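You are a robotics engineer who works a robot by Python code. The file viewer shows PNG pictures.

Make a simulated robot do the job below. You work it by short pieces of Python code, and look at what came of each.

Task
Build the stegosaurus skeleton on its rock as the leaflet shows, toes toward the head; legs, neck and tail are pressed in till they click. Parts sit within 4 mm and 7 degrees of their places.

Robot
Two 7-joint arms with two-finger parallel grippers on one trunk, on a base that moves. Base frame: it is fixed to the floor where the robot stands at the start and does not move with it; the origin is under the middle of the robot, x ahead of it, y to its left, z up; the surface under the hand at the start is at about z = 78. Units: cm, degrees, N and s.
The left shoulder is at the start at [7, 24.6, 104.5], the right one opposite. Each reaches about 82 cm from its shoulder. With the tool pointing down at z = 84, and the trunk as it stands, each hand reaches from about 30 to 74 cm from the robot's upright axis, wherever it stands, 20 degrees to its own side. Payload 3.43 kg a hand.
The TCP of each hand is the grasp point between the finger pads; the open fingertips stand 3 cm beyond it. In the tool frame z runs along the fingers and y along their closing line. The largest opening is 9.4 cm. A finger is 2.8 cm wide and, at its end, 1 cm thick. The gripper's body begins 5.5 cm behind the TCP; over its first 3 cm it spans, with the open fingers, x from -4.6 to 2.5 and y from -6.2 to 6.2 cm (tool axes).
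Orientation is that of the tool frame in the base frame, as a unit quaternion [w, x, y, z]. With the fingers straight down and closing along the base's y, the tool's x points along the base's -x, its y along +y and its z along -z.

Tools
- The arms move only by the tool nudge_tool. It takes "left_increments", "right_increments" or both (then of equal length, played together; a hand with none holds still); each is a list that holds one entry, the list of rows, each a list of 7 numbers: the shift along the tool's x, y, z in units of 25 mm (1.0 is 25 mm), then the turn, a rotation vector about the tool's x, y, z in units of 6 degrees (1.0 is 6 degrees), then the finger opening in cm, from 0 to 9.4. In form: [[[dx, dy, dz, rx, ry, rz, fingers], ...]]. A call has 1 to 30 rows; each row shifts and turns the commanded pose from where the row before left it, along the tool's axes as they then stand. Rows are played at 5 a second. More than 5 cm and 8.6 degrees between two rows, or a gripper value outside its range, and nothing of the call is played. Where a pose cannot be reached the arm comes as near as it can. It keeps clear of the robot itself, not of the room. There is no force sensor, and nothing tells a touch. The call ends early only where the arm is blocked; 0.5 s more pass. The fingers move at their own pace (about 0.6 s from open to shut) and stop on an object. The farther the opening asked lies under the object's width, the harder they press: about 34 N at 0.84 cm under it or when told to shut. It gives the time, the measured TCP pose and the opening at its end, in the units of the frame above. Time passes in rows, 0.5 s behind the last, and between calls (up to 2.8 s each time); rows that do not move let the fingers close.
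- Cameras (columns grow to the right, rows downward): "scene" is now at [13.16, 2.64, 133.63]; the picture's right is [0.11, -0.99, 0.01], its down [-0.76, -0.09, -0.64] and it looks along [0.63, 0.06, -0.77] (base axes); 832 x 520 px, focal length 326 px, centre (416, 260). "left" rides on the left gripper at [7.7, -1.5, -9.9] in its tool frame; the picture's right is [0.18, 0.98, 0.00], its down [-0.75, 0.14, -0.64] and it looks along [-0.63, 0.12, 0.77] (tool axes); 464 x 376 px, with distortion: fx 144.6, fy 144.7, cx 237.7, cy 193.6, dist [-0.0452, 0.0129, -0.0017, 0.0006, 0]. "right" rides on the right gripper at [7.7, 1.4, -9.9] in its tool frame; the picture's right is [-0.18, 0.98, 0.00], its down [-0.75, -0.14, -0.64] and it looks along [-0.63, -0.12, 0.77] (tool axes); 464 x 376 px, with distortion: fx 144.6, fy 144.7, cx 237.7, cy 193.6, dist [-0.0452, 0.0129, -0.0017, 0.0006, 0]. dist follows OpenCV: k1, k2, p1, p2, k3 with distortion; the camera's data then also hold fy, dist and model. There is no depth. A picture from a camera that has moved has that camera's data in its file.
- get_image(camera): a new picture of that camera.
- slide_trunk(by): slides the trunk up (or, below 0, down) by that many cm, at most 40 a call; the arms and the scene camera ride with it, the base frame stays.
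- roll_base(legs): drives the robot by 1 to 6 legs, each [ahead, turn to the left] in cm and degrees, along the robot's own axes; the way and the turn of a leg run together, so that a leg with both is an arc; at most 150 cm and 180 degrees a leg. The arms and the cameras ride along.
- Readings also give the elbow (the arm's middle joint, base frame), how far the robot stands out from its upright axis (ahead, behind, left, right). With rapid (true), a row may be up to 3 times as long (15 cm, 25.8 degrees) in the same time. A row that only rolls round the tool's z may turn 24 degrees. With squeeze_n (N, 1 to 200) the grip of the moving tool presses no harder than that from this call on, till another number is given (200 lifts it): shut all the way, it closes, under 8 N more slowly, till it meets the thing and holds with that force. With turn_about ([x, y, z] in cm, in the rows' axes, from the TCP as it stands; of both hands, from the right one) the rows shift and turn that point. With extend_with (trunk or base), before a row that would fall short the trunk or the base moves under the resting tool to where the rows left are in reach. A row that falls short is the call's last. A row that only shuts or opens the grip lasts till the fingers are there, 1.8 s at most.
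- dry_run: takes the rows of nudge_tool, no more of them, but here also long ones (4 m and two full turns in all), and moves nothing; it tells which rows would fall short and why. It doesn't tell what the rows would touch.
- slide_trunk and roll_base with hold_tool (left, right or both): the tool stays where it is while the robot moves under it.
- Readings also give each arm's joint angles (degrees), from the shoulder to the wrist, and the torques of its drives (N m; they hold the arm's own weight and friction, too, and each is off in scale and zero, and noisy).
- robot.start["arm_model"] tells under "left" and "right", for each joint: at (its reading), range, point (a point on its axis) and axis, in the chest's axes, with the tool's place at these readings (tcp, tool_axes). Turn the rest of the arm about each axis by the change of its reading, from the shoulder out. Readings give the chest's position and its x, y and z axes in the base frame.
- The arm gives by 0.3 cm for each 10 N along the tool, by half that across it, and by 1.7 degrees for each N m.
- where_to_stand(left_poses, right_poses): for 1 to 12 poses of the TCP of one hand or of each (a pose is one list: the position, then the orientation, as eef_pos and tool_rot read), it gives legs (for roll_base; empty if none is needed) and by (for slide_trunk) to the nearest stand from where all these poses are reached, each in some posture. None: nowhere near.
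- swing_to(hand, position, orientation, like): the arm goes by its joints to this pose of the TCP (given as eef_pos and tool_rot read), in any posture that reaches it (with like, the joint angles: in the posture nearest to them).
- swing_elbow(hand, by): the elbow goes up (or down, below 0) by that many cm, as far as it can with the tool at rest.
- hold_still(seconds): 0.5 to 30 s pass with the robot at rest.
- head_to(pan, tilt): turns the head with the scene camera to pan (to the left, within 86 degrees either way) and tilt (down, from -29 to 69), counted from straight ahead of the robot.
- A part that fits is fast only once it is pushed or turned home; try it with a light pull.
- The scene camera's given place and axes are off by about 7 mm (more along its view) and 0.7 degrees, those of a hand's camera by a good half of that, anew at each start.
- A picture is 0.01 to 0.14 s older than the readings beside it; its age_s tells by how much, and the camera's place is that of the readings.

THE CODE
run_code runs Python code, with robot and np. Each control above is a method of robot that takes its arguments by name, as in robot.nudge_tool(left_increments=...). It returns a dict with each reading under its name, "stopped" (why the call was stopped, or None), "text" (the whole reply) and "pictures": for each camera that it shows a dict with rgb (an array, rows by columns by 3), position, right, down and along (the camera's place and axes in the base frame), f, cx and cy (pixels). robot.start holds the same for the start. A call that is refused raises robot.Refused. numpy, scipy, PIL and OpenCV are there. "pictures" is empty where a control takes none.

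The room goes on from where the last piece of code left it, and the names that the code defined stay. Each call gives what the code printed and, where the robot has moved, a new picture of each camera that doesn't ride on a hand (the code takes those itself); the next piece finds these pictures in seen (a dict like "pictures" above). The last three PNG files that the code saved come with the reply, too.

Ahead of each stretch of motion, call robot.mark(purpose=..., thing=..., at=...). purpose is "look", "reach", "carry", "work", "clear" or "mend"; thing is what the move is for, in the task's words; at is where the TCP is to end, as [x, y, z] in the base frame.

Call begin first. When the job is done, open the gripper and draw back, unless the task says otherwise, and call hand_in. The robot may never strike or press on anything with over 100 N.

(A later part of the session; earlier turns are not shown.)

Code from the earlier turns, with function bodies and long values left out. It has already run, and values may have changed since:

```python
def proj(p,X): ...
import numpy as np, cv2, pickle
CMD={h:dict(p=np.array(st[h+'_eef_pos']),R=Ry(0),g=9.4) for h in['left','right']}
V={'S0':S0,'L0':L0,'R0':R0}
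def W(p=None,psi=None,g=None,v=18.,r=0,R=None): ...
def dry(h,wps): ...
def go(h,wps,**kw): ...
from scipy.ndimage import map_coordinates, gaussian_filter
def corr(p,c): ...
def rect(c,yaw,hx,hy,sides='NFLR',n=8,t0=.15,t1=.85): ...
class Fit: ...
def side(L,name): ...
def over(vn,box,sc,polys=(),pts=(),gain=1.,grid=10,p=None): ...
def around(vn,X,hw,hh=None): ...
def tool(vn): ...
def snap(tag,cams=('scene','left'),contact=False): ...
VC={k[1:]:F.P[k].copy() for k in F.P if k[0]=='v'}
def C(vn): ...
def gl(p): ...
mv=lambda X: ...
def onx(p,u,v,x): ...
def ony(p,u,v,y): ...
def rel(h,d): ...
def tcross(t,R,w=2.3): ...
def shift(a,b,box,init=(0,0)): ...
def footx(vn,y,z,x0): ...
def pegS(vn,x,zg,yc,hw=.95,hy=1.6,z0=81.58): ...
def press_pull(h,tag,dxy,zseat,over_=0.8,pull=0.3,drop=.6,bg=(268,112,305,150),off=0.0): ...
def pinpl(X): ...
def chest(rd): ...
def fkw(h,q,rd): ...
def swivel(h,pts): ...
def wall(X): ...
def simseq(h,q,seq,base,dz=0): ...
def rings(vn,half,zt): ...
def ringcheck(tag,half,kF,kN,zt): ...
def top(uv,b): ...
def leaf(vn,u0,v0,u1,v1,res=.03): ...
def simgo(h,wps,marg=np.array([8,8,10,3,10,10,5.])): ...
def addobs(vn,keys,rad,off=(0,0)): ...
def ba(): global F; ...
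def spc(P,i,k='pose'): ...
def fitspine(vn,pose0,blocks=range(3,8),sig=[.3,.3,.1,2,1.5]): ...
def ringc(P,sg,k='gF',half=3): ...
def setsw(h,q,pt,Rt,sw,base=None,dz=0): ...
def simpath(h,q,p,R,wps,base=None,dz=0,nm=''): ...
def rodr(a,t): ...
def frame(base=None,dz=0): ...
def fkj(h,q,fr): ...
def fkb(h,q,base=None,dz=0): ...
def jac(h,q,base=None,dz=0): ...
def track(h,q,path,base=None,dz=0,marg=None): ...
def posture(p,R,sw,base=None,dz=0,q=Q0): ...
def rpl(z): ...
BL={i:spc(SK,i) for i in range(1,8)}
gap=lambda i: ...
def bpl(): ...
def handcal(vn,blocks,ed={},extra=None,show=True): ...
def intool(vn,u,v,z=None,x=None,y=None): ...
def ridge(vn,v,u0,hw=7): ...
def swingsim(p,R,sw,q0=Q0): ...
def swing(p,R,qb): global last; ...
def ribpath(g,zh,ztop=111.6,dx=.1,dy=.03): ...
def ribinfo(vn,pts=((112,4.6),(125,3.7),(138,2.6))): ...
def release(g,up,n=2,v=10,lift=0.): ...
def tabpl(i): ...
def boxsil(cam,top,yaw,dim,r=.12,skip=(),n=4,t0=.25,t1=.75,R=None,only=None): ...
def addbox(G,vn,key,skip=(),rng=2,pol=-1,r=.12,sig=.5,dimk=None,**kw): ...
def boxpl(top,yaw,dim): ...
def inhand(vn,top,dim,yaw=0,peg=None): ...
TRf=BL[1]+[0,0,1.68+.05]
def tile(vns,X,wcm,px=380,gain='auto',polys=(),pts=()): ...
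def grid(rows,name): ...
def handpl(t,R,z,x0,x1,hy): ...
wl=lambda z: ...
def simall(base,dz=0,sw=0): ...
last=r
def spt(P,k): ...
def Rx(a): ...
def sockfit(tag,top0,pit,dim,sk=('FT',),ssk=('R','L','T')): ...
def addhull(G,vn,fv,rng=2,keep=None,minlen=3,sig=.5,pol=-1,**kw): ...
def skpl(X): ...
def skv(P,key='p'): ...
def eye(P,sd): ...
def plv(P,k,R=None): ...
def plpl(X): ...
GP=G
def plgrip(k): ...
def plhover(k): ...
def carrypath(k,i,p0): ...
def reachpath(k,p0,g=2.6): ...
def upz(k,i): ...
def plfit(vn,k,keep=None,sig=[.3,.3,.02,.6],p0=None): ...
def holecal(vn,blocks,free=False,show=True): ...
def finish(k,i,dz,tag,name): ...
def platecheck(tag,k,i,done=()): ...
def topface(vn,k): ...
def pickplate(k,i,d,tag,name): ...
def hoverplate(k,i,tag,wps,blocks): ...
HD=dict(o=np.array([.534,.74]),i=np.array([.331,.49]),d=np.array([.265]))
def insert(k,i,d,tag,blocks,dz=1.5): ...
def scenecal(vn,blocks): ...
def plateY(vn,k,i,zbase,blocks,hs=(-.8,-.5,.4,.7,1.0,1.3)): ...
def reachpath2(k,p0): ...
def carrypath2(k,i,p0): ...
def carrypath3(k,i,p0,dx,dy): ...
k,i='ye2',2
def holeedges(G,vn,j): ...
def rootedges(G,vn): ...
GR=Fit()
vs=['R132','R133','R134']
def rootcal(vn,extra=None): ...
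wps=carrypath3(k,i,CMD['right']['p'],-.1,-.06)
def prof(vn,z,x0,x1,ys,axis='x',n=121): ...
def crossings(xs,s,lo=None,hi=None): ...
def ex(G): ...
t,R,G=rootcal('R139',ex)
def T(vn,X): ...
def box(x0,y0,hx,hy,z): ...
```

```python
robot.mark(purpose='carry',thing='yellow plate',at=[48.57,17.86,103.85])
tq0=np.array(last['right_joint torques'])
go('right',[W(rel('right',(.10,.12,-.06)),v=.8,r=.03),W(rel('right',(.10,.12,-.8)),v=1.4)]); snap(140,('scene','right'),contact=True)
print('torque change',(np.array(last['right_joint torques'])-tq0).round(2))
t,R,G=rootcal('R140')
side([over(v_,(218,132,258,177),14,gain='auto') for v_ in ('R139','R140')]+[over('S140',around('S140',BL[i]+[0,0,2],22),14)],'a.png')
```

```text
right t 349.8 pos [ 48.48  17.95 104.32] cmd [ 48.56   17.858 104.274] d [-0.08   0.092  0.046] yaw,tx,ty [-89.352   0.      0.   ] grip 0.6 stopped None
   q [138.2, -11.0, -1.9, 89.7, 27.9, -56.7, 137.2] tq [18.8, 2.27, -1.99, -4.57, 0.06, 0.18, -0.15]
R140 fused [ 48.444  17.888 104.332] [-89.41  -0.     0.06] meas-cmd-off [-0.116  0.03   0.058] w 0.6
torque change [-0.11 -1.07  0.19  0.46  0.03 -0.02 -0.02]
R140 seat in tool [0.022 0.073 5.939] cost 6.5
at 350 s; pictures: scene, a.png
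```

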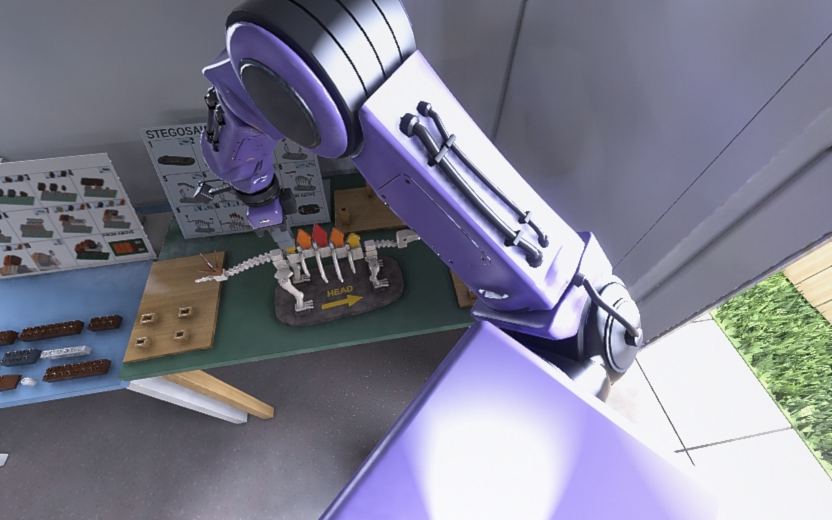

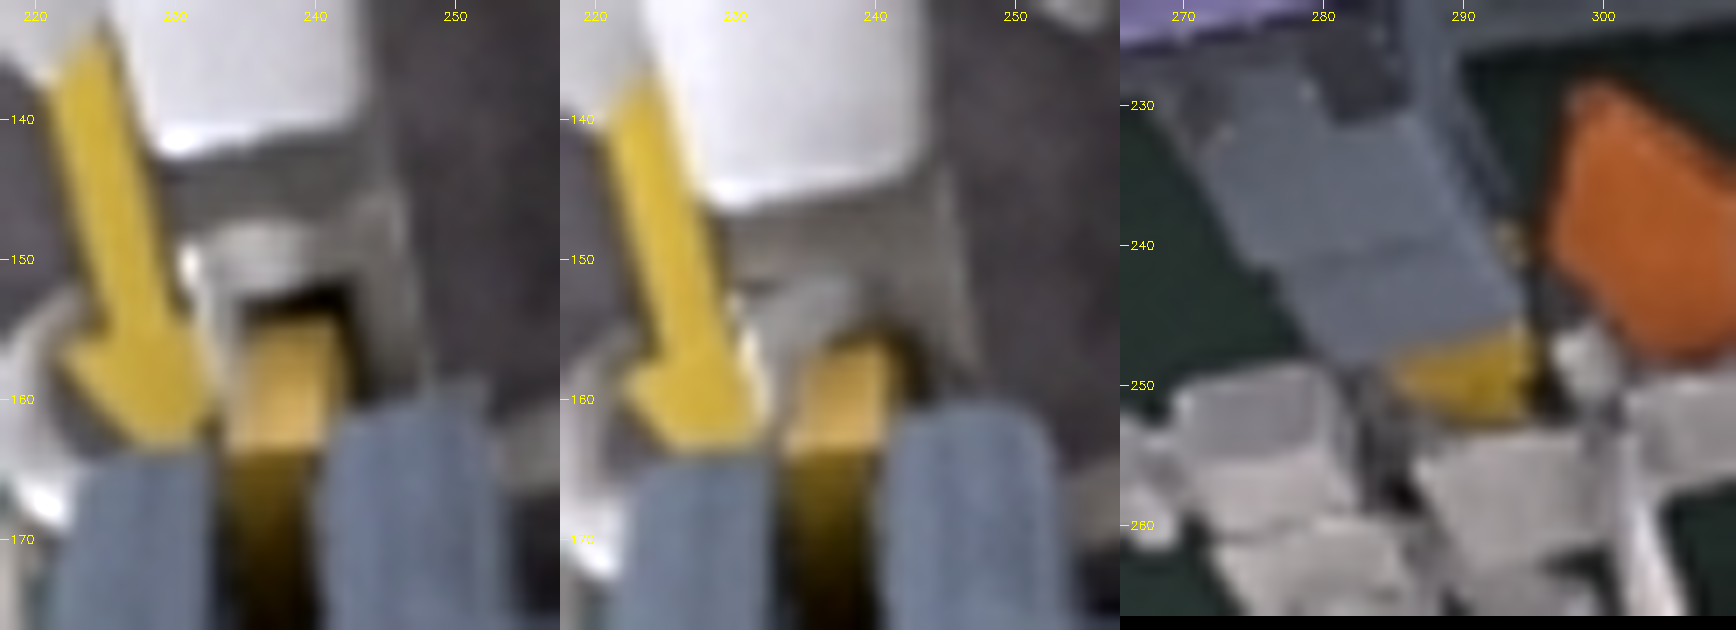

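```python
finish(k,i,.45,141,'yellow plate'); platecheck(141,k,i)
```

```text
right t 350.5 pos [ 48.55  17.76 103.95] cmd [ 48.56   17.858 103.824] d [-0.01  -0.098  0.126] yaw,tx,ty [-89.351  -0.163   0.161] grip 0.6 stopped None
   q [137.5, -11.0, -2.0, 89.5, 27.8, -56.2, 136.9] tq [19.03, 3.26, -2.16, -5.11, 0.0, 0.26, -0.13]
right t 352.5 pos [ 48.57  17.82 107.25] cmd [ 48.56   17.858 107.092] d [ 0.01  -0.038  0.158] yaw,tx,ty [-88.865  -0.082   0.08 ] grip 2.6 stopped None
   q [141.4, -10.7, -1.9, 89.4, 28.5, -60.9, 138.3] tq [19.04, 3.36, -2.09, -5.26, 0.1, 0.04, -0.06]
R141 fused [ 48.506  17.802 107.173] [-88.85  -0.08   0.16] meas-cmd-off [-0.082 -0.083  0.121] w 2.6
vs seat [-0.05 -0.05 -0.06  0.63] [0.22 0.09 0.27 2.76]
at 352 s; pictures: scene, a.png
```

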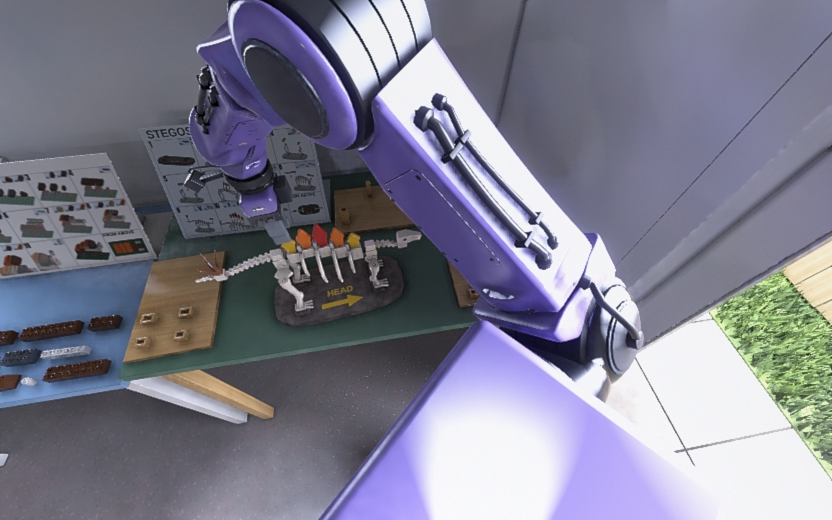

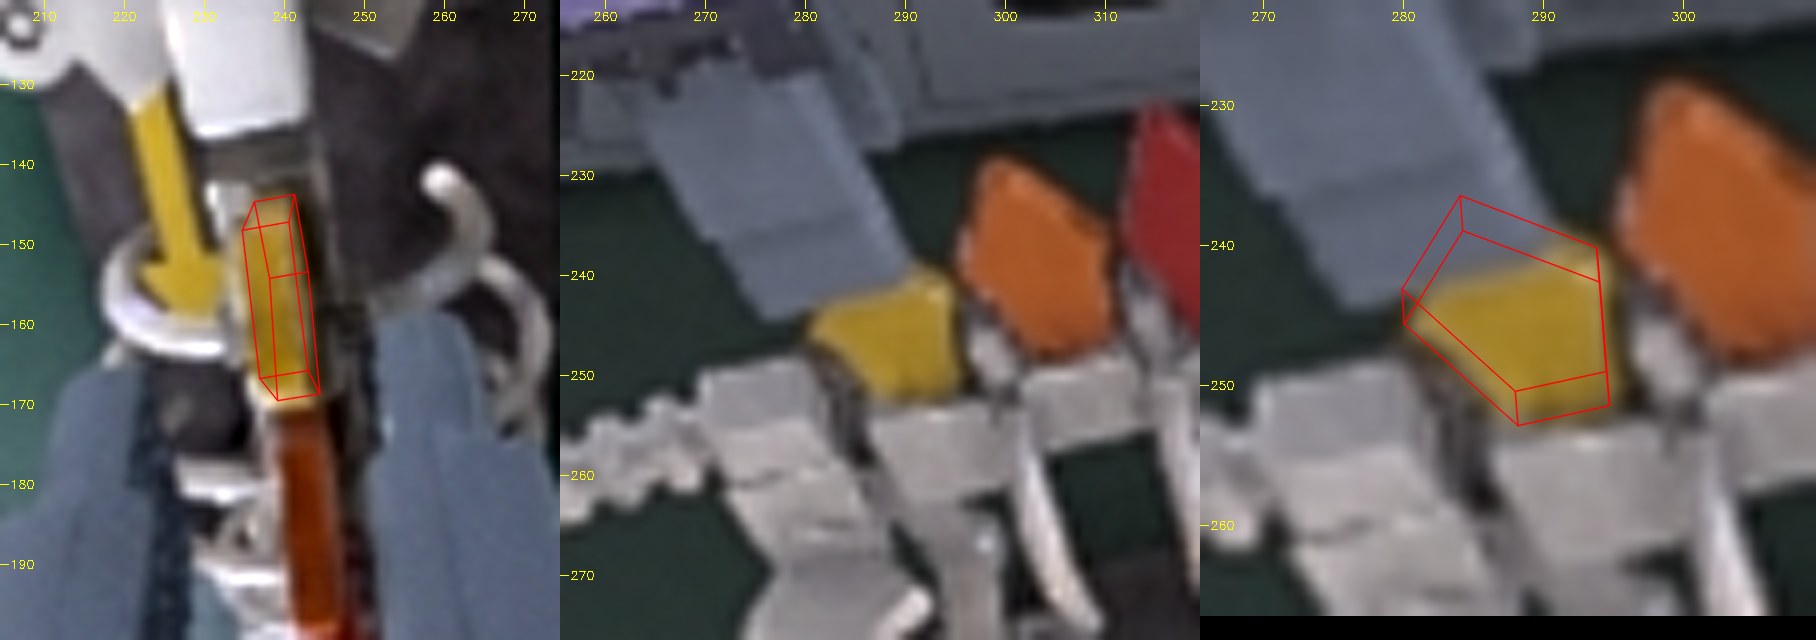

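```python
p=C('S141'); print(p['position'])
q0=np.array(last['right_joint angles']); c=CMD['right']
for e in [(44,10,118),(42,8,119),(44,5,118),(42,-5,116),(40,-10,114)]:
    w_=[W(rel('right',(0,0,6)),v=12,r=4),W(e,g=8.,v=16)]
    print(e,'tips in picture',proj(p,np.array([[e[0]-5,e[1],e[2]-3],[e[0]+5,e[1],e[2]-3]])).round(0).tolist()); simpath('right',q0,c['p'],c['R'],w_)
```

```text
[  3.395   2.891 153.352]
(44, 10, 118) tips in picture [[312.0, 225.0], [307.0, 182.0]]
         n8 q [166.  -8.  -3. 107.  29. -70. 138.] j1max 166 j2min -11 |j6|min 62 j7max 141 j4max 107 elb [ 18.  -5. 151.] sw -9 d 48.8 wall 35.7
(42, 8, 119) tips in picture [[325.0, 228.0], [318.0, 183.0]]
         n9 q [172.  -8.  -3. 113.  29. -70. 137.] j1max 172 j2min -11 |j6|min 62 j7max 141 j4max 113 elb [ 16.  -7. 152.] sw -9 d 48.8 wall 33.8
(44, 5, 118) tips in picture [[344.0, 219.0], [336.0, 177.0]]
         n10 q [171.  -5.  -7. 113.  26. -68. 133.] j1max 171 j2min -11 |j6|min 62 j7max 141 j4max 113 elb [ 17.  -8. 152.] sw -7 d 48.7 wall 33.0
(42, -5, 116) tips in picture [[410.0, 224.0], [396.0, 183.0]]
         n12 q [180.  -1. -19. 128.  18. -61. 121.] j1max 180 j2min -11 |j6|min 61 j7max 141 j4max 128 elb [ 15. -13. 153.] sw -2 d 48.8 wall 28.2
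(40, -10, 114) tips in picture [[442.0, 235.0], [426.0, 193.0]]
         n14 q [183.  -0. -26. 135.  13. -56. 114.] j1max 183 j2min -11 |j6|min 56 j7max 141 j4max 135 elb [ 14. -14. 153.] sw 1 d 48.8 wall 26.2
at 352 s; pictures: none, as the robot has not moved
```

```python
e=(44.5,13.5,119.5)
w_=[W(rel('right',(0,0,6)),v=12,r=3.5),W(e,g=8.,v=14)]
simpath('right',q0,c['p'],c['R'],w_); dry('right',w_)
robot.mark(purpose='clear',thing='stegosaurus skeleton',at=list(e))
go('right',w_); snap(142,('scene','right'))
from PIL import Image
Image.fromarray(V['S142']['rgb'][205:335,185:435]).resize((1750,910),Image.LANCZOS).save('b.png')
Image.fromarray(V['R142']['rgb']).resize((1392,1128),Image.LANCZOS).save('c.png')
```

```text
n8 q [163.  -9.  -1. 100.  31. -75. 143.] j1max 163 j2min -11 |j6|min 62 j7max 143 j4max 100 elb [ 18.  -4. 151.] sw -10 d 48.8 wall 37.2
8 rows: every row is in reach
right t 354.4 pos [ 44.51  13.53 119.62] cmd [ 44.5  13.5 119.5] d [0.01 0.03 0.12] yaw,tx,ty [-88.865   0.003  -0.324] grip 7.97 stopped None
   q [163.6, -9.6, -1.0, 99.7, 31.4, -74.8, 142.2] tq [15.09, 3.41, -2.1, -5.77, 0.12, 0.06, -0.07]
R142 fused [ 44.497  13.517 119.579] [-88.88  -0.01  -0.32] meas-cmd-off [-0.004  0.025  0.118] w 7.97
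at 354 s; pictures: scene, b.png, c.png
```

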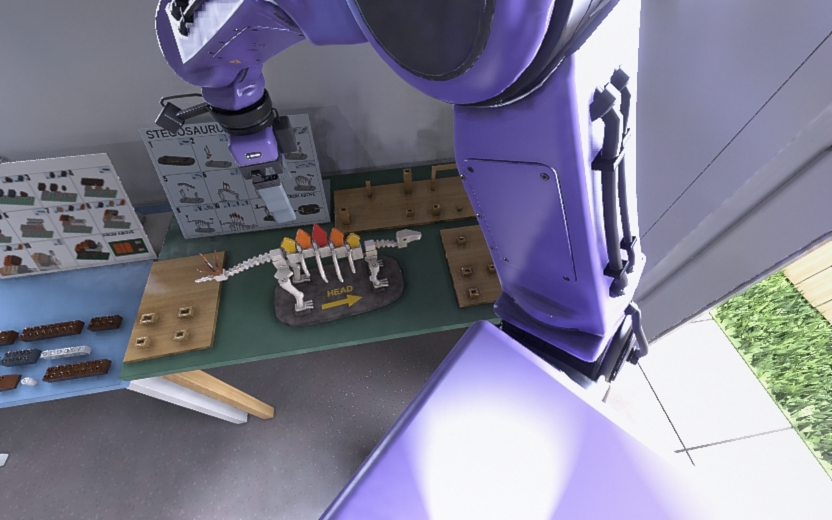

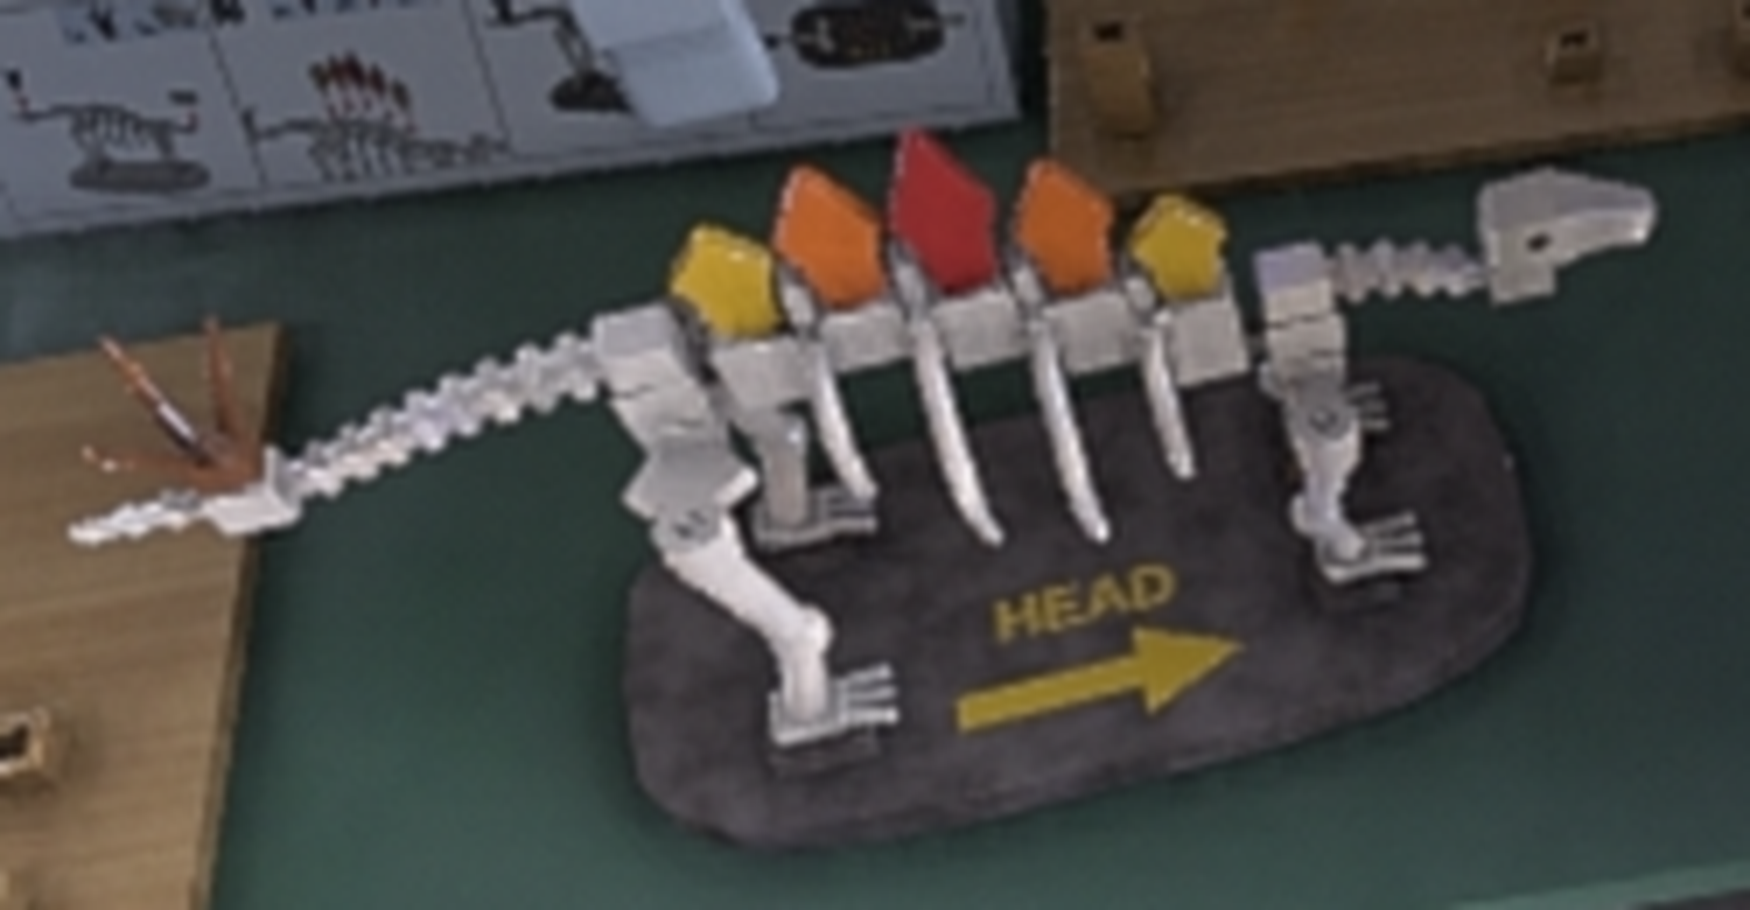

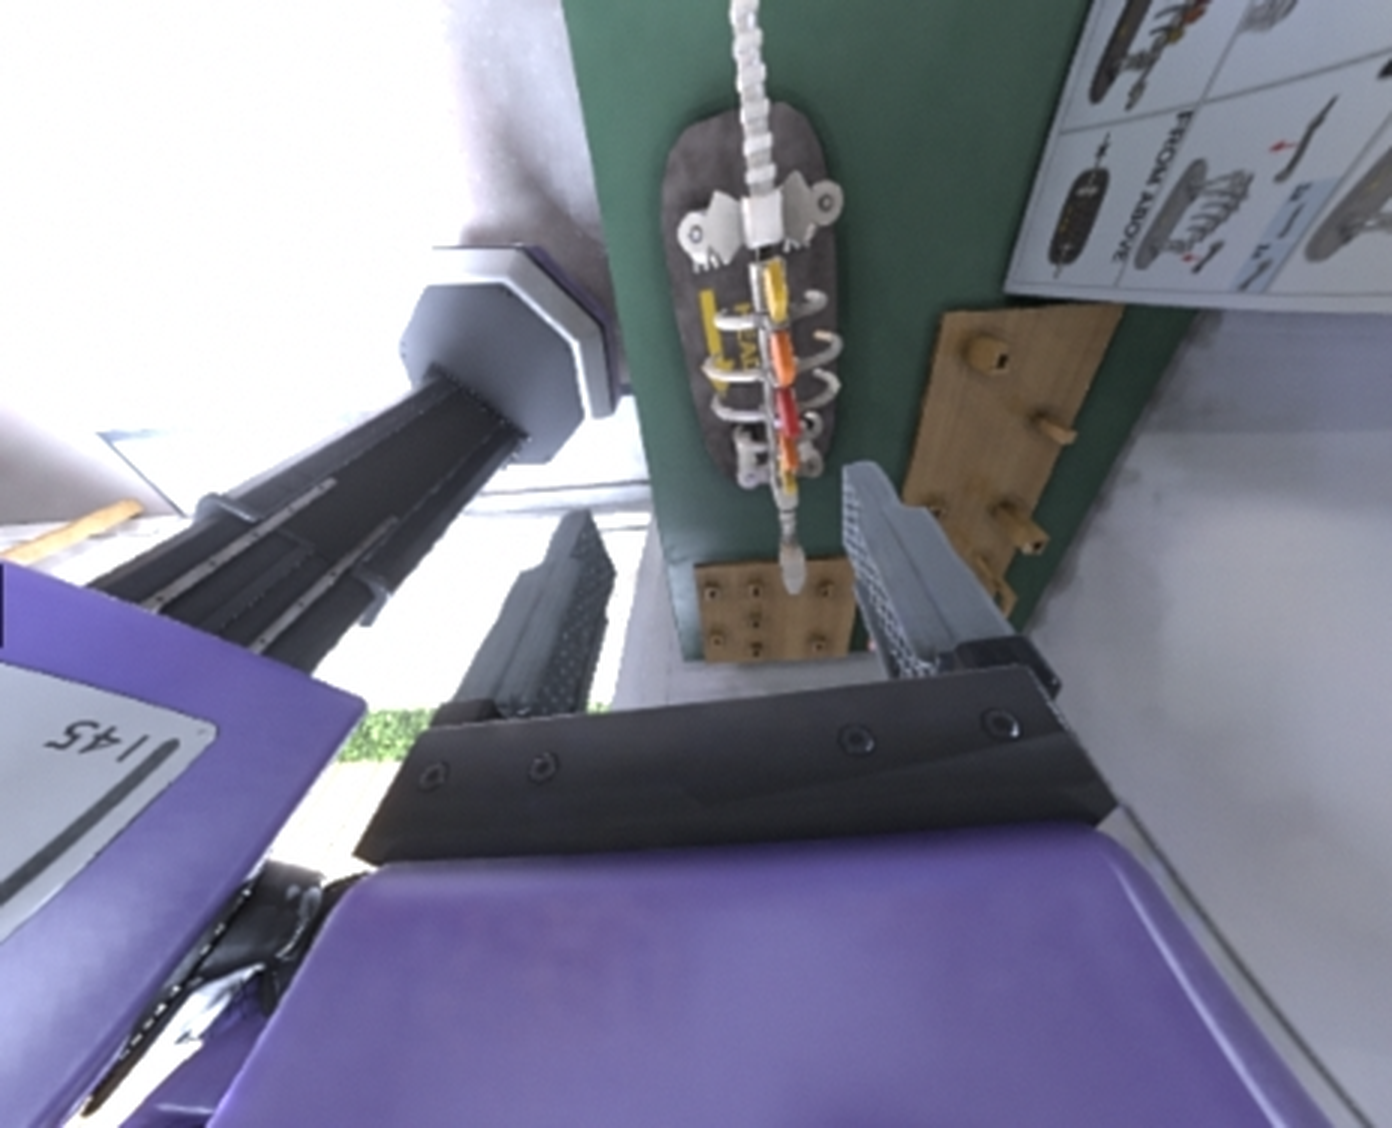

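```python
vn='S142'
for kk,ii in (('ye2',2),('or2',3),('red',4),('or1',5),('ye1',6)):
    G=Fit(); G.par(kk,np.r_[BL[ii],.9],[.15,.3,.4,3])
    for k2 in ('h'+kk[:2],'w'): G.par(k2,GP.P[k2],.02)
    addhull(G,vn,lambda P,kk=kk:plv(P,kk),rng=1.6,pol=0,minlen=3); G.solve((1,.7)); print(kk,'vs seat',(G.P[kk]-np.r_[BL[ii],.9]).round(2))
# shifts of parts relative to the rock's lettering, against earlier scene pictures
import cv2
def gray(v): return cv2.cvtColor(V[v]['rgb'],cv2.COLOR_RGB2GRAY).astype(np.float32)
def sh(a,b,box,init):
    x0,y0,x1,y1=box; M=np.array([[1,0,x0+init[0]],[0,1,y0+init[1]]],np.float32)
    cc,M=cv2.findTransformECC(gray(a)[y0:y1,x0:x1].copy(),gray(b),M,cv2.MOTION_TRANSLATION,(3,100,1e-5),None,1); return np.array([M[0,2]-x0,M[1,2]-y0]),cc
boxes=dict(rock=(318,283,366,312),spikes=(192,248,232,286),tail=(228,254,268,279),skull=(394,226,425,251),neck=(362,238,396,256),pelvis=(270,255,294,284),ribs=(315,256,360,284))
for old in sorted([v for v in V if v[0]=='S' and v[1:].isdigit() and 98<=int(v[1:])<=112],key=lambda s:int(s[1:])):
    try:
        i0=proj(C(old),BL[4])[0]-proj(C(vn),BL[4])[0]; r0,_=sh(vn,old,boxes['rock'],i0); s=''
        for nm,b in boxes.items():
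            if nm=='rock': continue
            try:
                d,cc=sh(vn,old,b,r0); s+=' %s %s(%.2f)'%(nm,(d-r0).round(1).tolist(),cc)
            except Exception as e: s+=' %s -'%nm
        print(old,r0.round(1),s.replace('000000','')[:400])
    except Exception as e: print(old,'x')
Image.fromarray(V['S135']['rgb'][108:240,132:336]).resize((1632,1056),Image.LANCZOS).save('b.png')
Image.fromarray(robot.start['pictures']['scene']['rgb']).resize((1664,1040),Image.LANCZOS).save('c.png')
```

```text
ye2 vs seat [-0.03 -0.04 -0.06  0.96]
or2 vs seat [-0.04 -0.08 -0.1   0.44]
red vs seat [-0.08 -0.05 -0.15  1.06]
or1 vs seat [-0.07 -0.06 -0.19  0.38]
ye1 vs seat [-0.03 -0.02 -0.07 -0.27]
S99 [ 0. -0.]  spikes [-0.699999988079071, 0.5](0.96) tail [-0.699999988079071, 0.4059604645](0.98) skull [-1.2999999523162842, 0.5](0.45) neck [-0.6238418579, -0.4059604645](0.97) pelvis [-0.5, 0.10149011612](0.97) ribs [-0.6238418579, -0.20298023224](0.98)
S100 [0.1 0. ]  spikes [-0.811920929, 0.6238418579](0.96) tail [-0.699999988079071, 0.4059604645](0.98) skull [-1.623841858, 0.699999988079071](0.45) neck [-0.6238418579, -0.31192092896](0.98) pelvis [-0.5, 0.10149011612](0.97) ribs [-0.6238418579, -0.10149011612](0.97)
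S101 [-0.1 -0.1]  spikes [-0.8999999761581421, 0.5](0.95) tail [-0.8999999761581421, 0.4059604645](0.98) skull [-1.0, -4.199999809265137](0.53) neck [-0.5, -0.4059604645](0.96) pelvis [-0.5, 0.10149011612](0.97) ribs [-0.6238418579, -0.20298023224](0.98)
S102 [-0.1 -0.2]  spikes [-0.811920929, 0.5](0.96) tail [-0.699999988079071, 0.4059604645](0.98) skull [-0.811920929, -1.7999999523162842](0.72) neck [-0.5, -0.4059604645](0.97) pelvis [-0.4059604645, 0.10149011612](0.97) ribs [-0.5, -0.20298023224](0.98)
S103 [-0.  -0.2]  spikes [-0.5, 0.5](0.97) tail [-0.4059604645, 0.4059604645](0.98) skull [-0.5, -0.811920929](0.82) neck [-0.4059604645, -0.4059604645](0.97) pelvis [-0.4059604645, 0.10149011612](0.97) ribs [-0.31192092896, -0.10149011612](0.98)
S104 [0. 0.]  spikes [-0.5, 0.5](0.97) tail [-0.4059604645, 0.4059604645](0.98) skull [-0.6238418579, -0.6238418579](0.89) neck [-0.5, -0.4059604645](0.97) pelvis [-0.31192092896, 0.10149011612](0.98) ribs [-0.31192092896, -0.10149011612](0.99)
S105 [0.  0.2]  spikes [-0.5, 0.5](0.96) tail [-0.5, 0.4059604645](0.98) skull [-0.5, -0.6238418579](0.98) neck [-0.5, -0.4059604645](0.97) pelvis [-0.5, 0.10149011612](0.98) ribs [-0.4059604645, -0.20298023224](0.98)
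S108 [0.1 0.1]  spikes [-0.5, 0.5](0.97) tail [-0.5, 0.4059604645](0.98) skull [-0.5, -0.699999988079071](0.97) neck [-0.5, -0.5](0.98) pelvis [-0.4059604645, 0.10149011612](0.97) ribs [-0.4059604645, -0.0](0.99)
S109 [0.1 0. ]  spikes [-0.5, 0.6238418579](0.97) tail [-0.5, 0.4059604645](0.98) skull [-0.4059604645, -0.699999988079071](0.97) neck [-0.5, -0.4059604645](0.98) pelvis [-0.4059604645, 0.20298023224](0.98) ribs [-0.31192092896, -0.10149011612](0.99)
S110 [0.1 0.1]  spikes [-0.5, 0.4059604645](0.97) tail [-0.5, 0.31192092896](0.98) skull [-0.4059604645, -0.20298023224](0.98) neck [-0.31192092896, -0.10149011612](0.98) pelvis [-0.31192092896, 0.10149011612](0.98) ribs [-0.31192092896, 0.10149011612](0.99)
S111 [0.1 0. ]  spikes [-0.4059604645, 0.31192092896](0.97) tail [-0.4059604645, 0.31192092896](0.98) skull [-0.4059604645, -0.10149011612](0.98) neck [-0.31192092896, -0.0](0.98) pelvis [-0.31192092896, 0.10149011612](0.98) ribs [-0.31192092896, 0.10149011612](0.99)
S112 [-0.1 -0.1]  spikes [-0.5, 0.20298023224](0.97) tail [-0.5, 0.20298023224](0.98) skull [-0.4059604645, -0.31192092896](0.95) neck [-0.31192092896, -0.20298023224](0.96) pelvis [-0.4059604645, 0.10149011612](0.98) ribs [-0.4059604645, -0.10149011612](0.98)
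at 354 s; pictures: b.png, c.png
```

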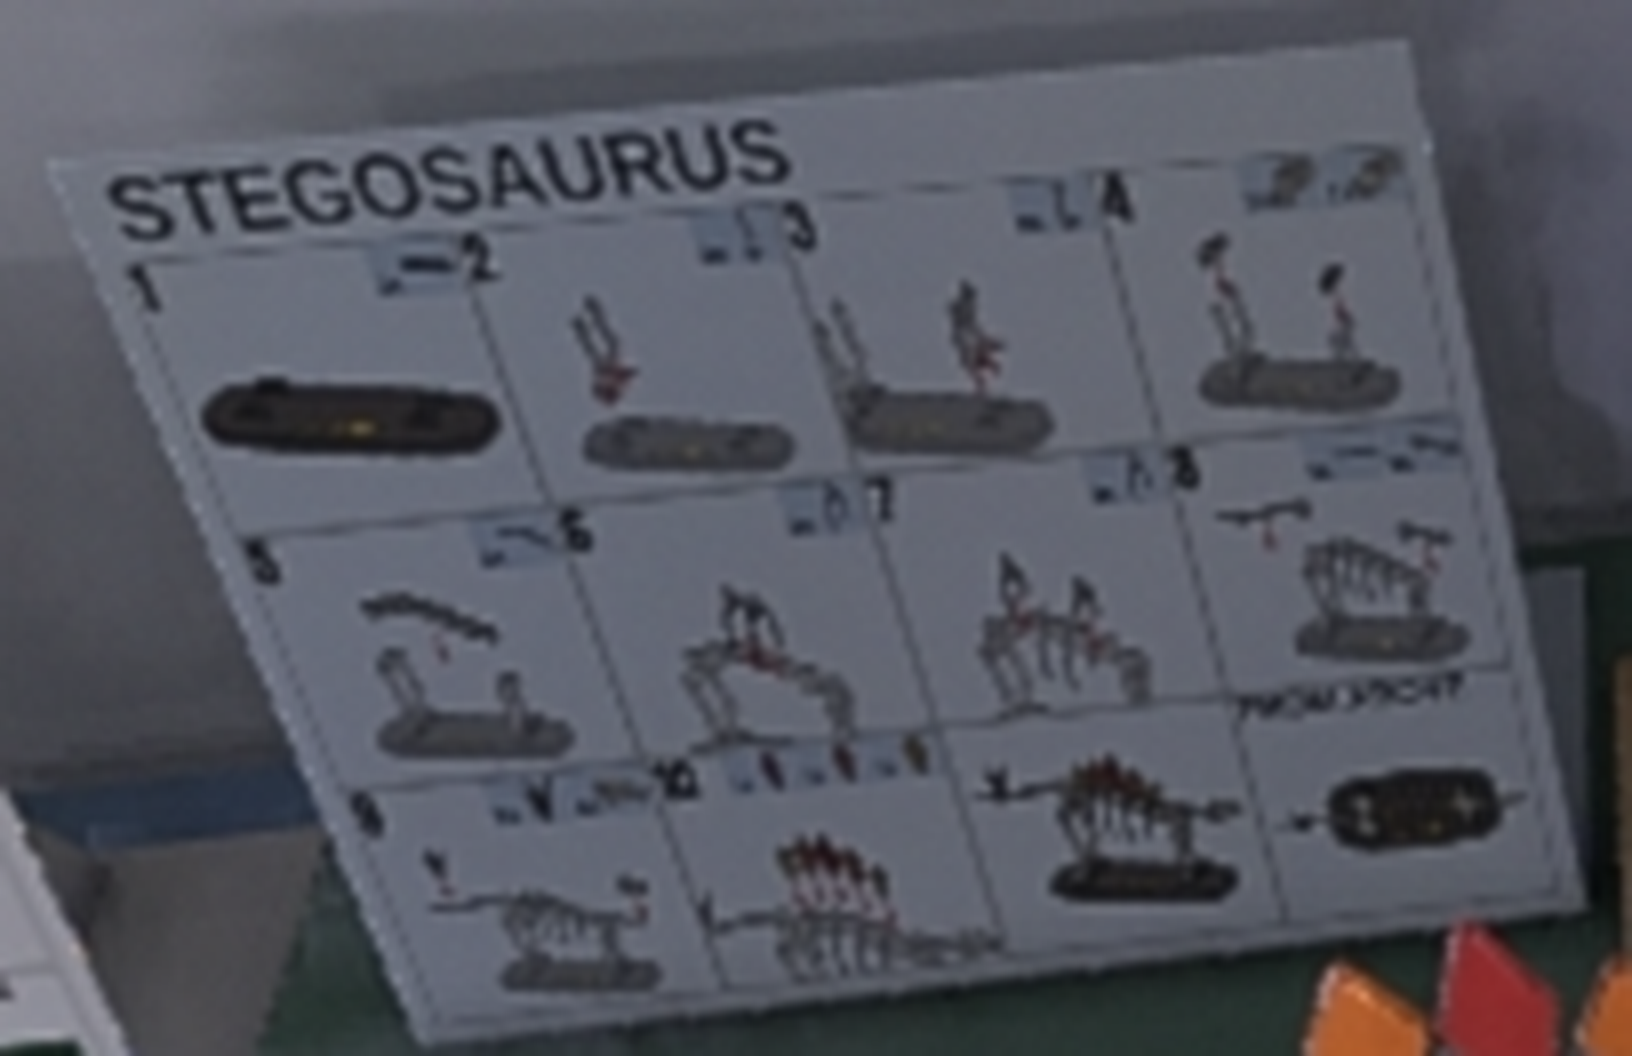

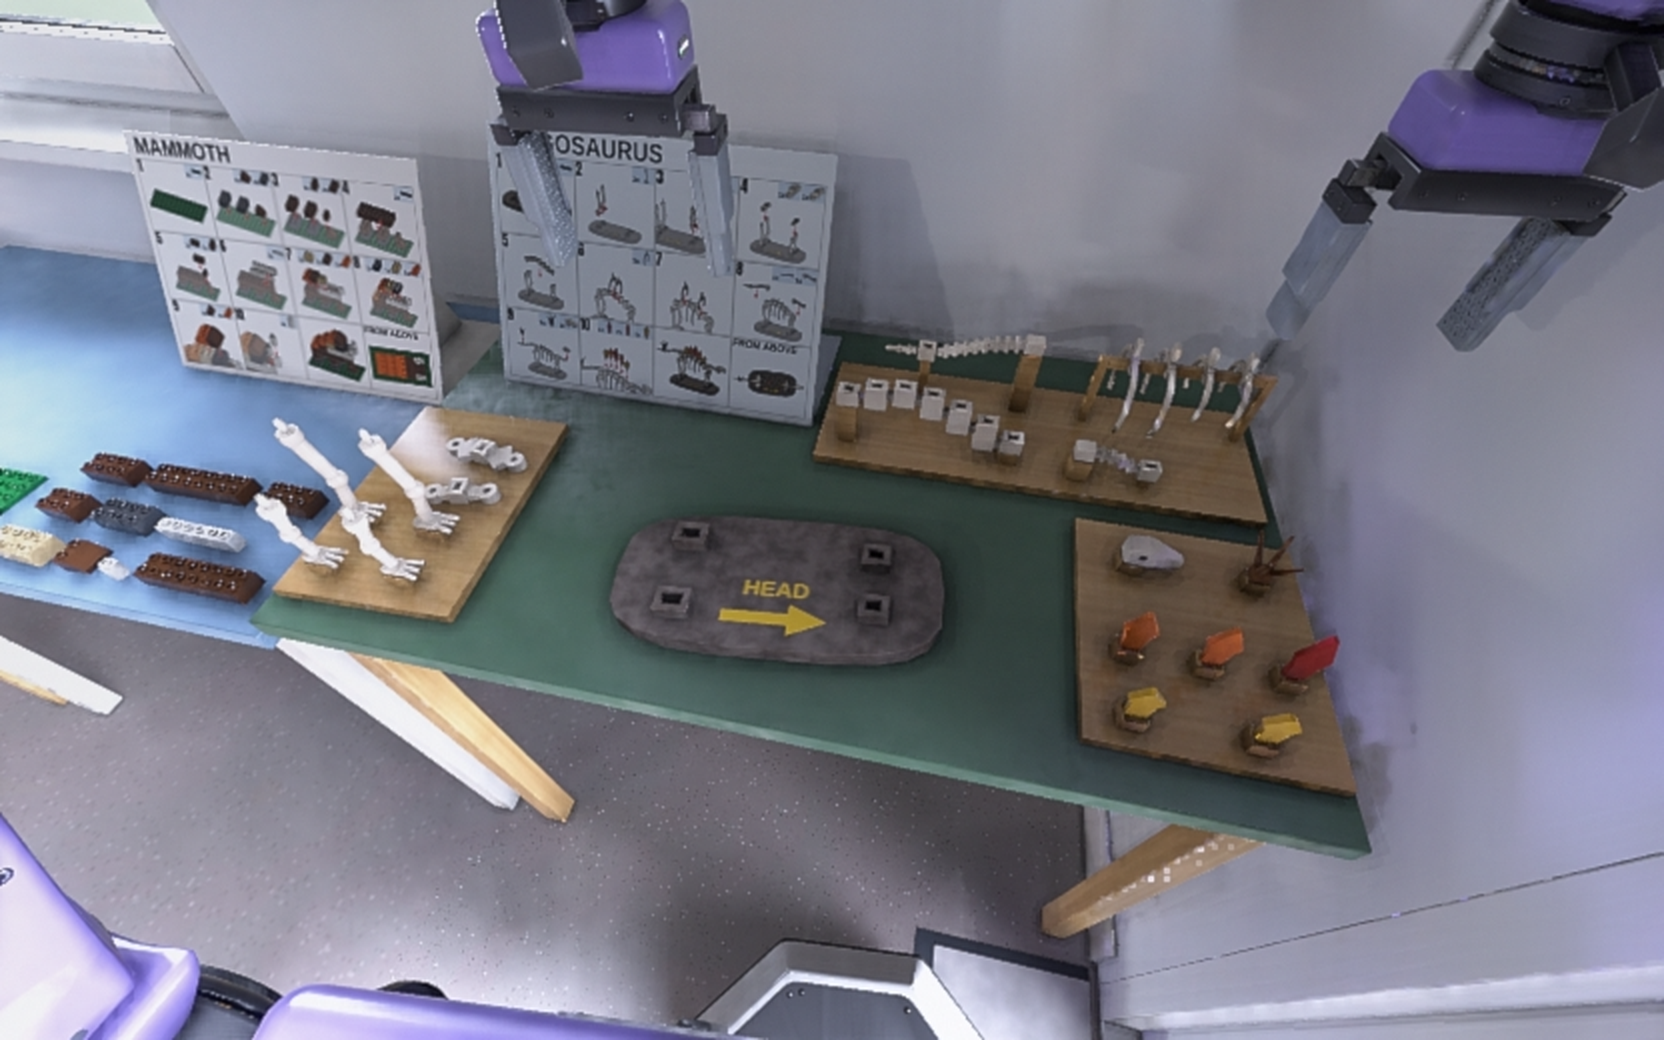

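```python
s0=robot.start['pictures']['scene']
def bp(u,v,z):
    d=np.array(s0['along'])+np.array(s0['right'])*(u-s0['cx'])/s0['f']+np.array(s0['down'])*(v-s0['cy'])/s0['f']; o=np.array(s0['position']); return o+d*(z-o[2])/d[2]
pol=[[(275,590),(430,407),(567,423),(452,614),(275,590)],[(815,455),(842,362),(1240,415),(1264,518),(815,455)],[(1076,518),(1280,540),(1355,792),(1080,738),(1076,518)],[(720,614),(824,622)]]
zs=[79.2,79.2,79.2,80]
polys=[np.array([bp(u/2,v/2,z) for u,v in P_]) for P_,z in zip(pol,zs)]
polys+=[np.array([bp(u/2,v/2,z) for u,v in P_]) for P_,z in (([(505,378),(810,422)],78.3),([(183,365),(442,400)],78.3),([(145,565),(252,585)],80),([(155,478),(250,492)],80))]
side([over('S135',(0,140,530,400),3,polys=polys,grid=50)],'a.png')
```

```text
at 354 s; pictures: a.png
```

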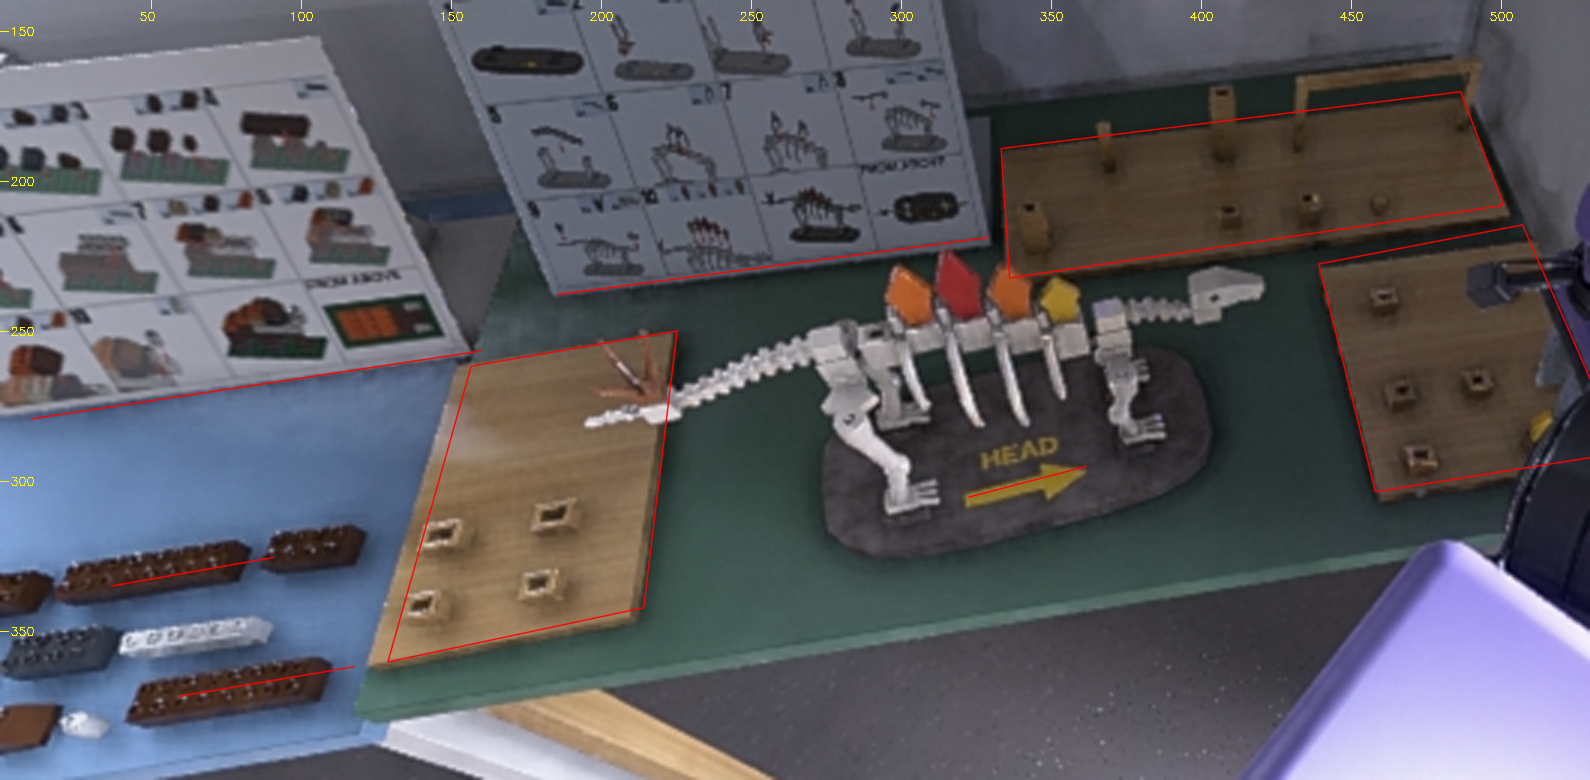

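Request:
hand_in()

```text
Handed in.
```

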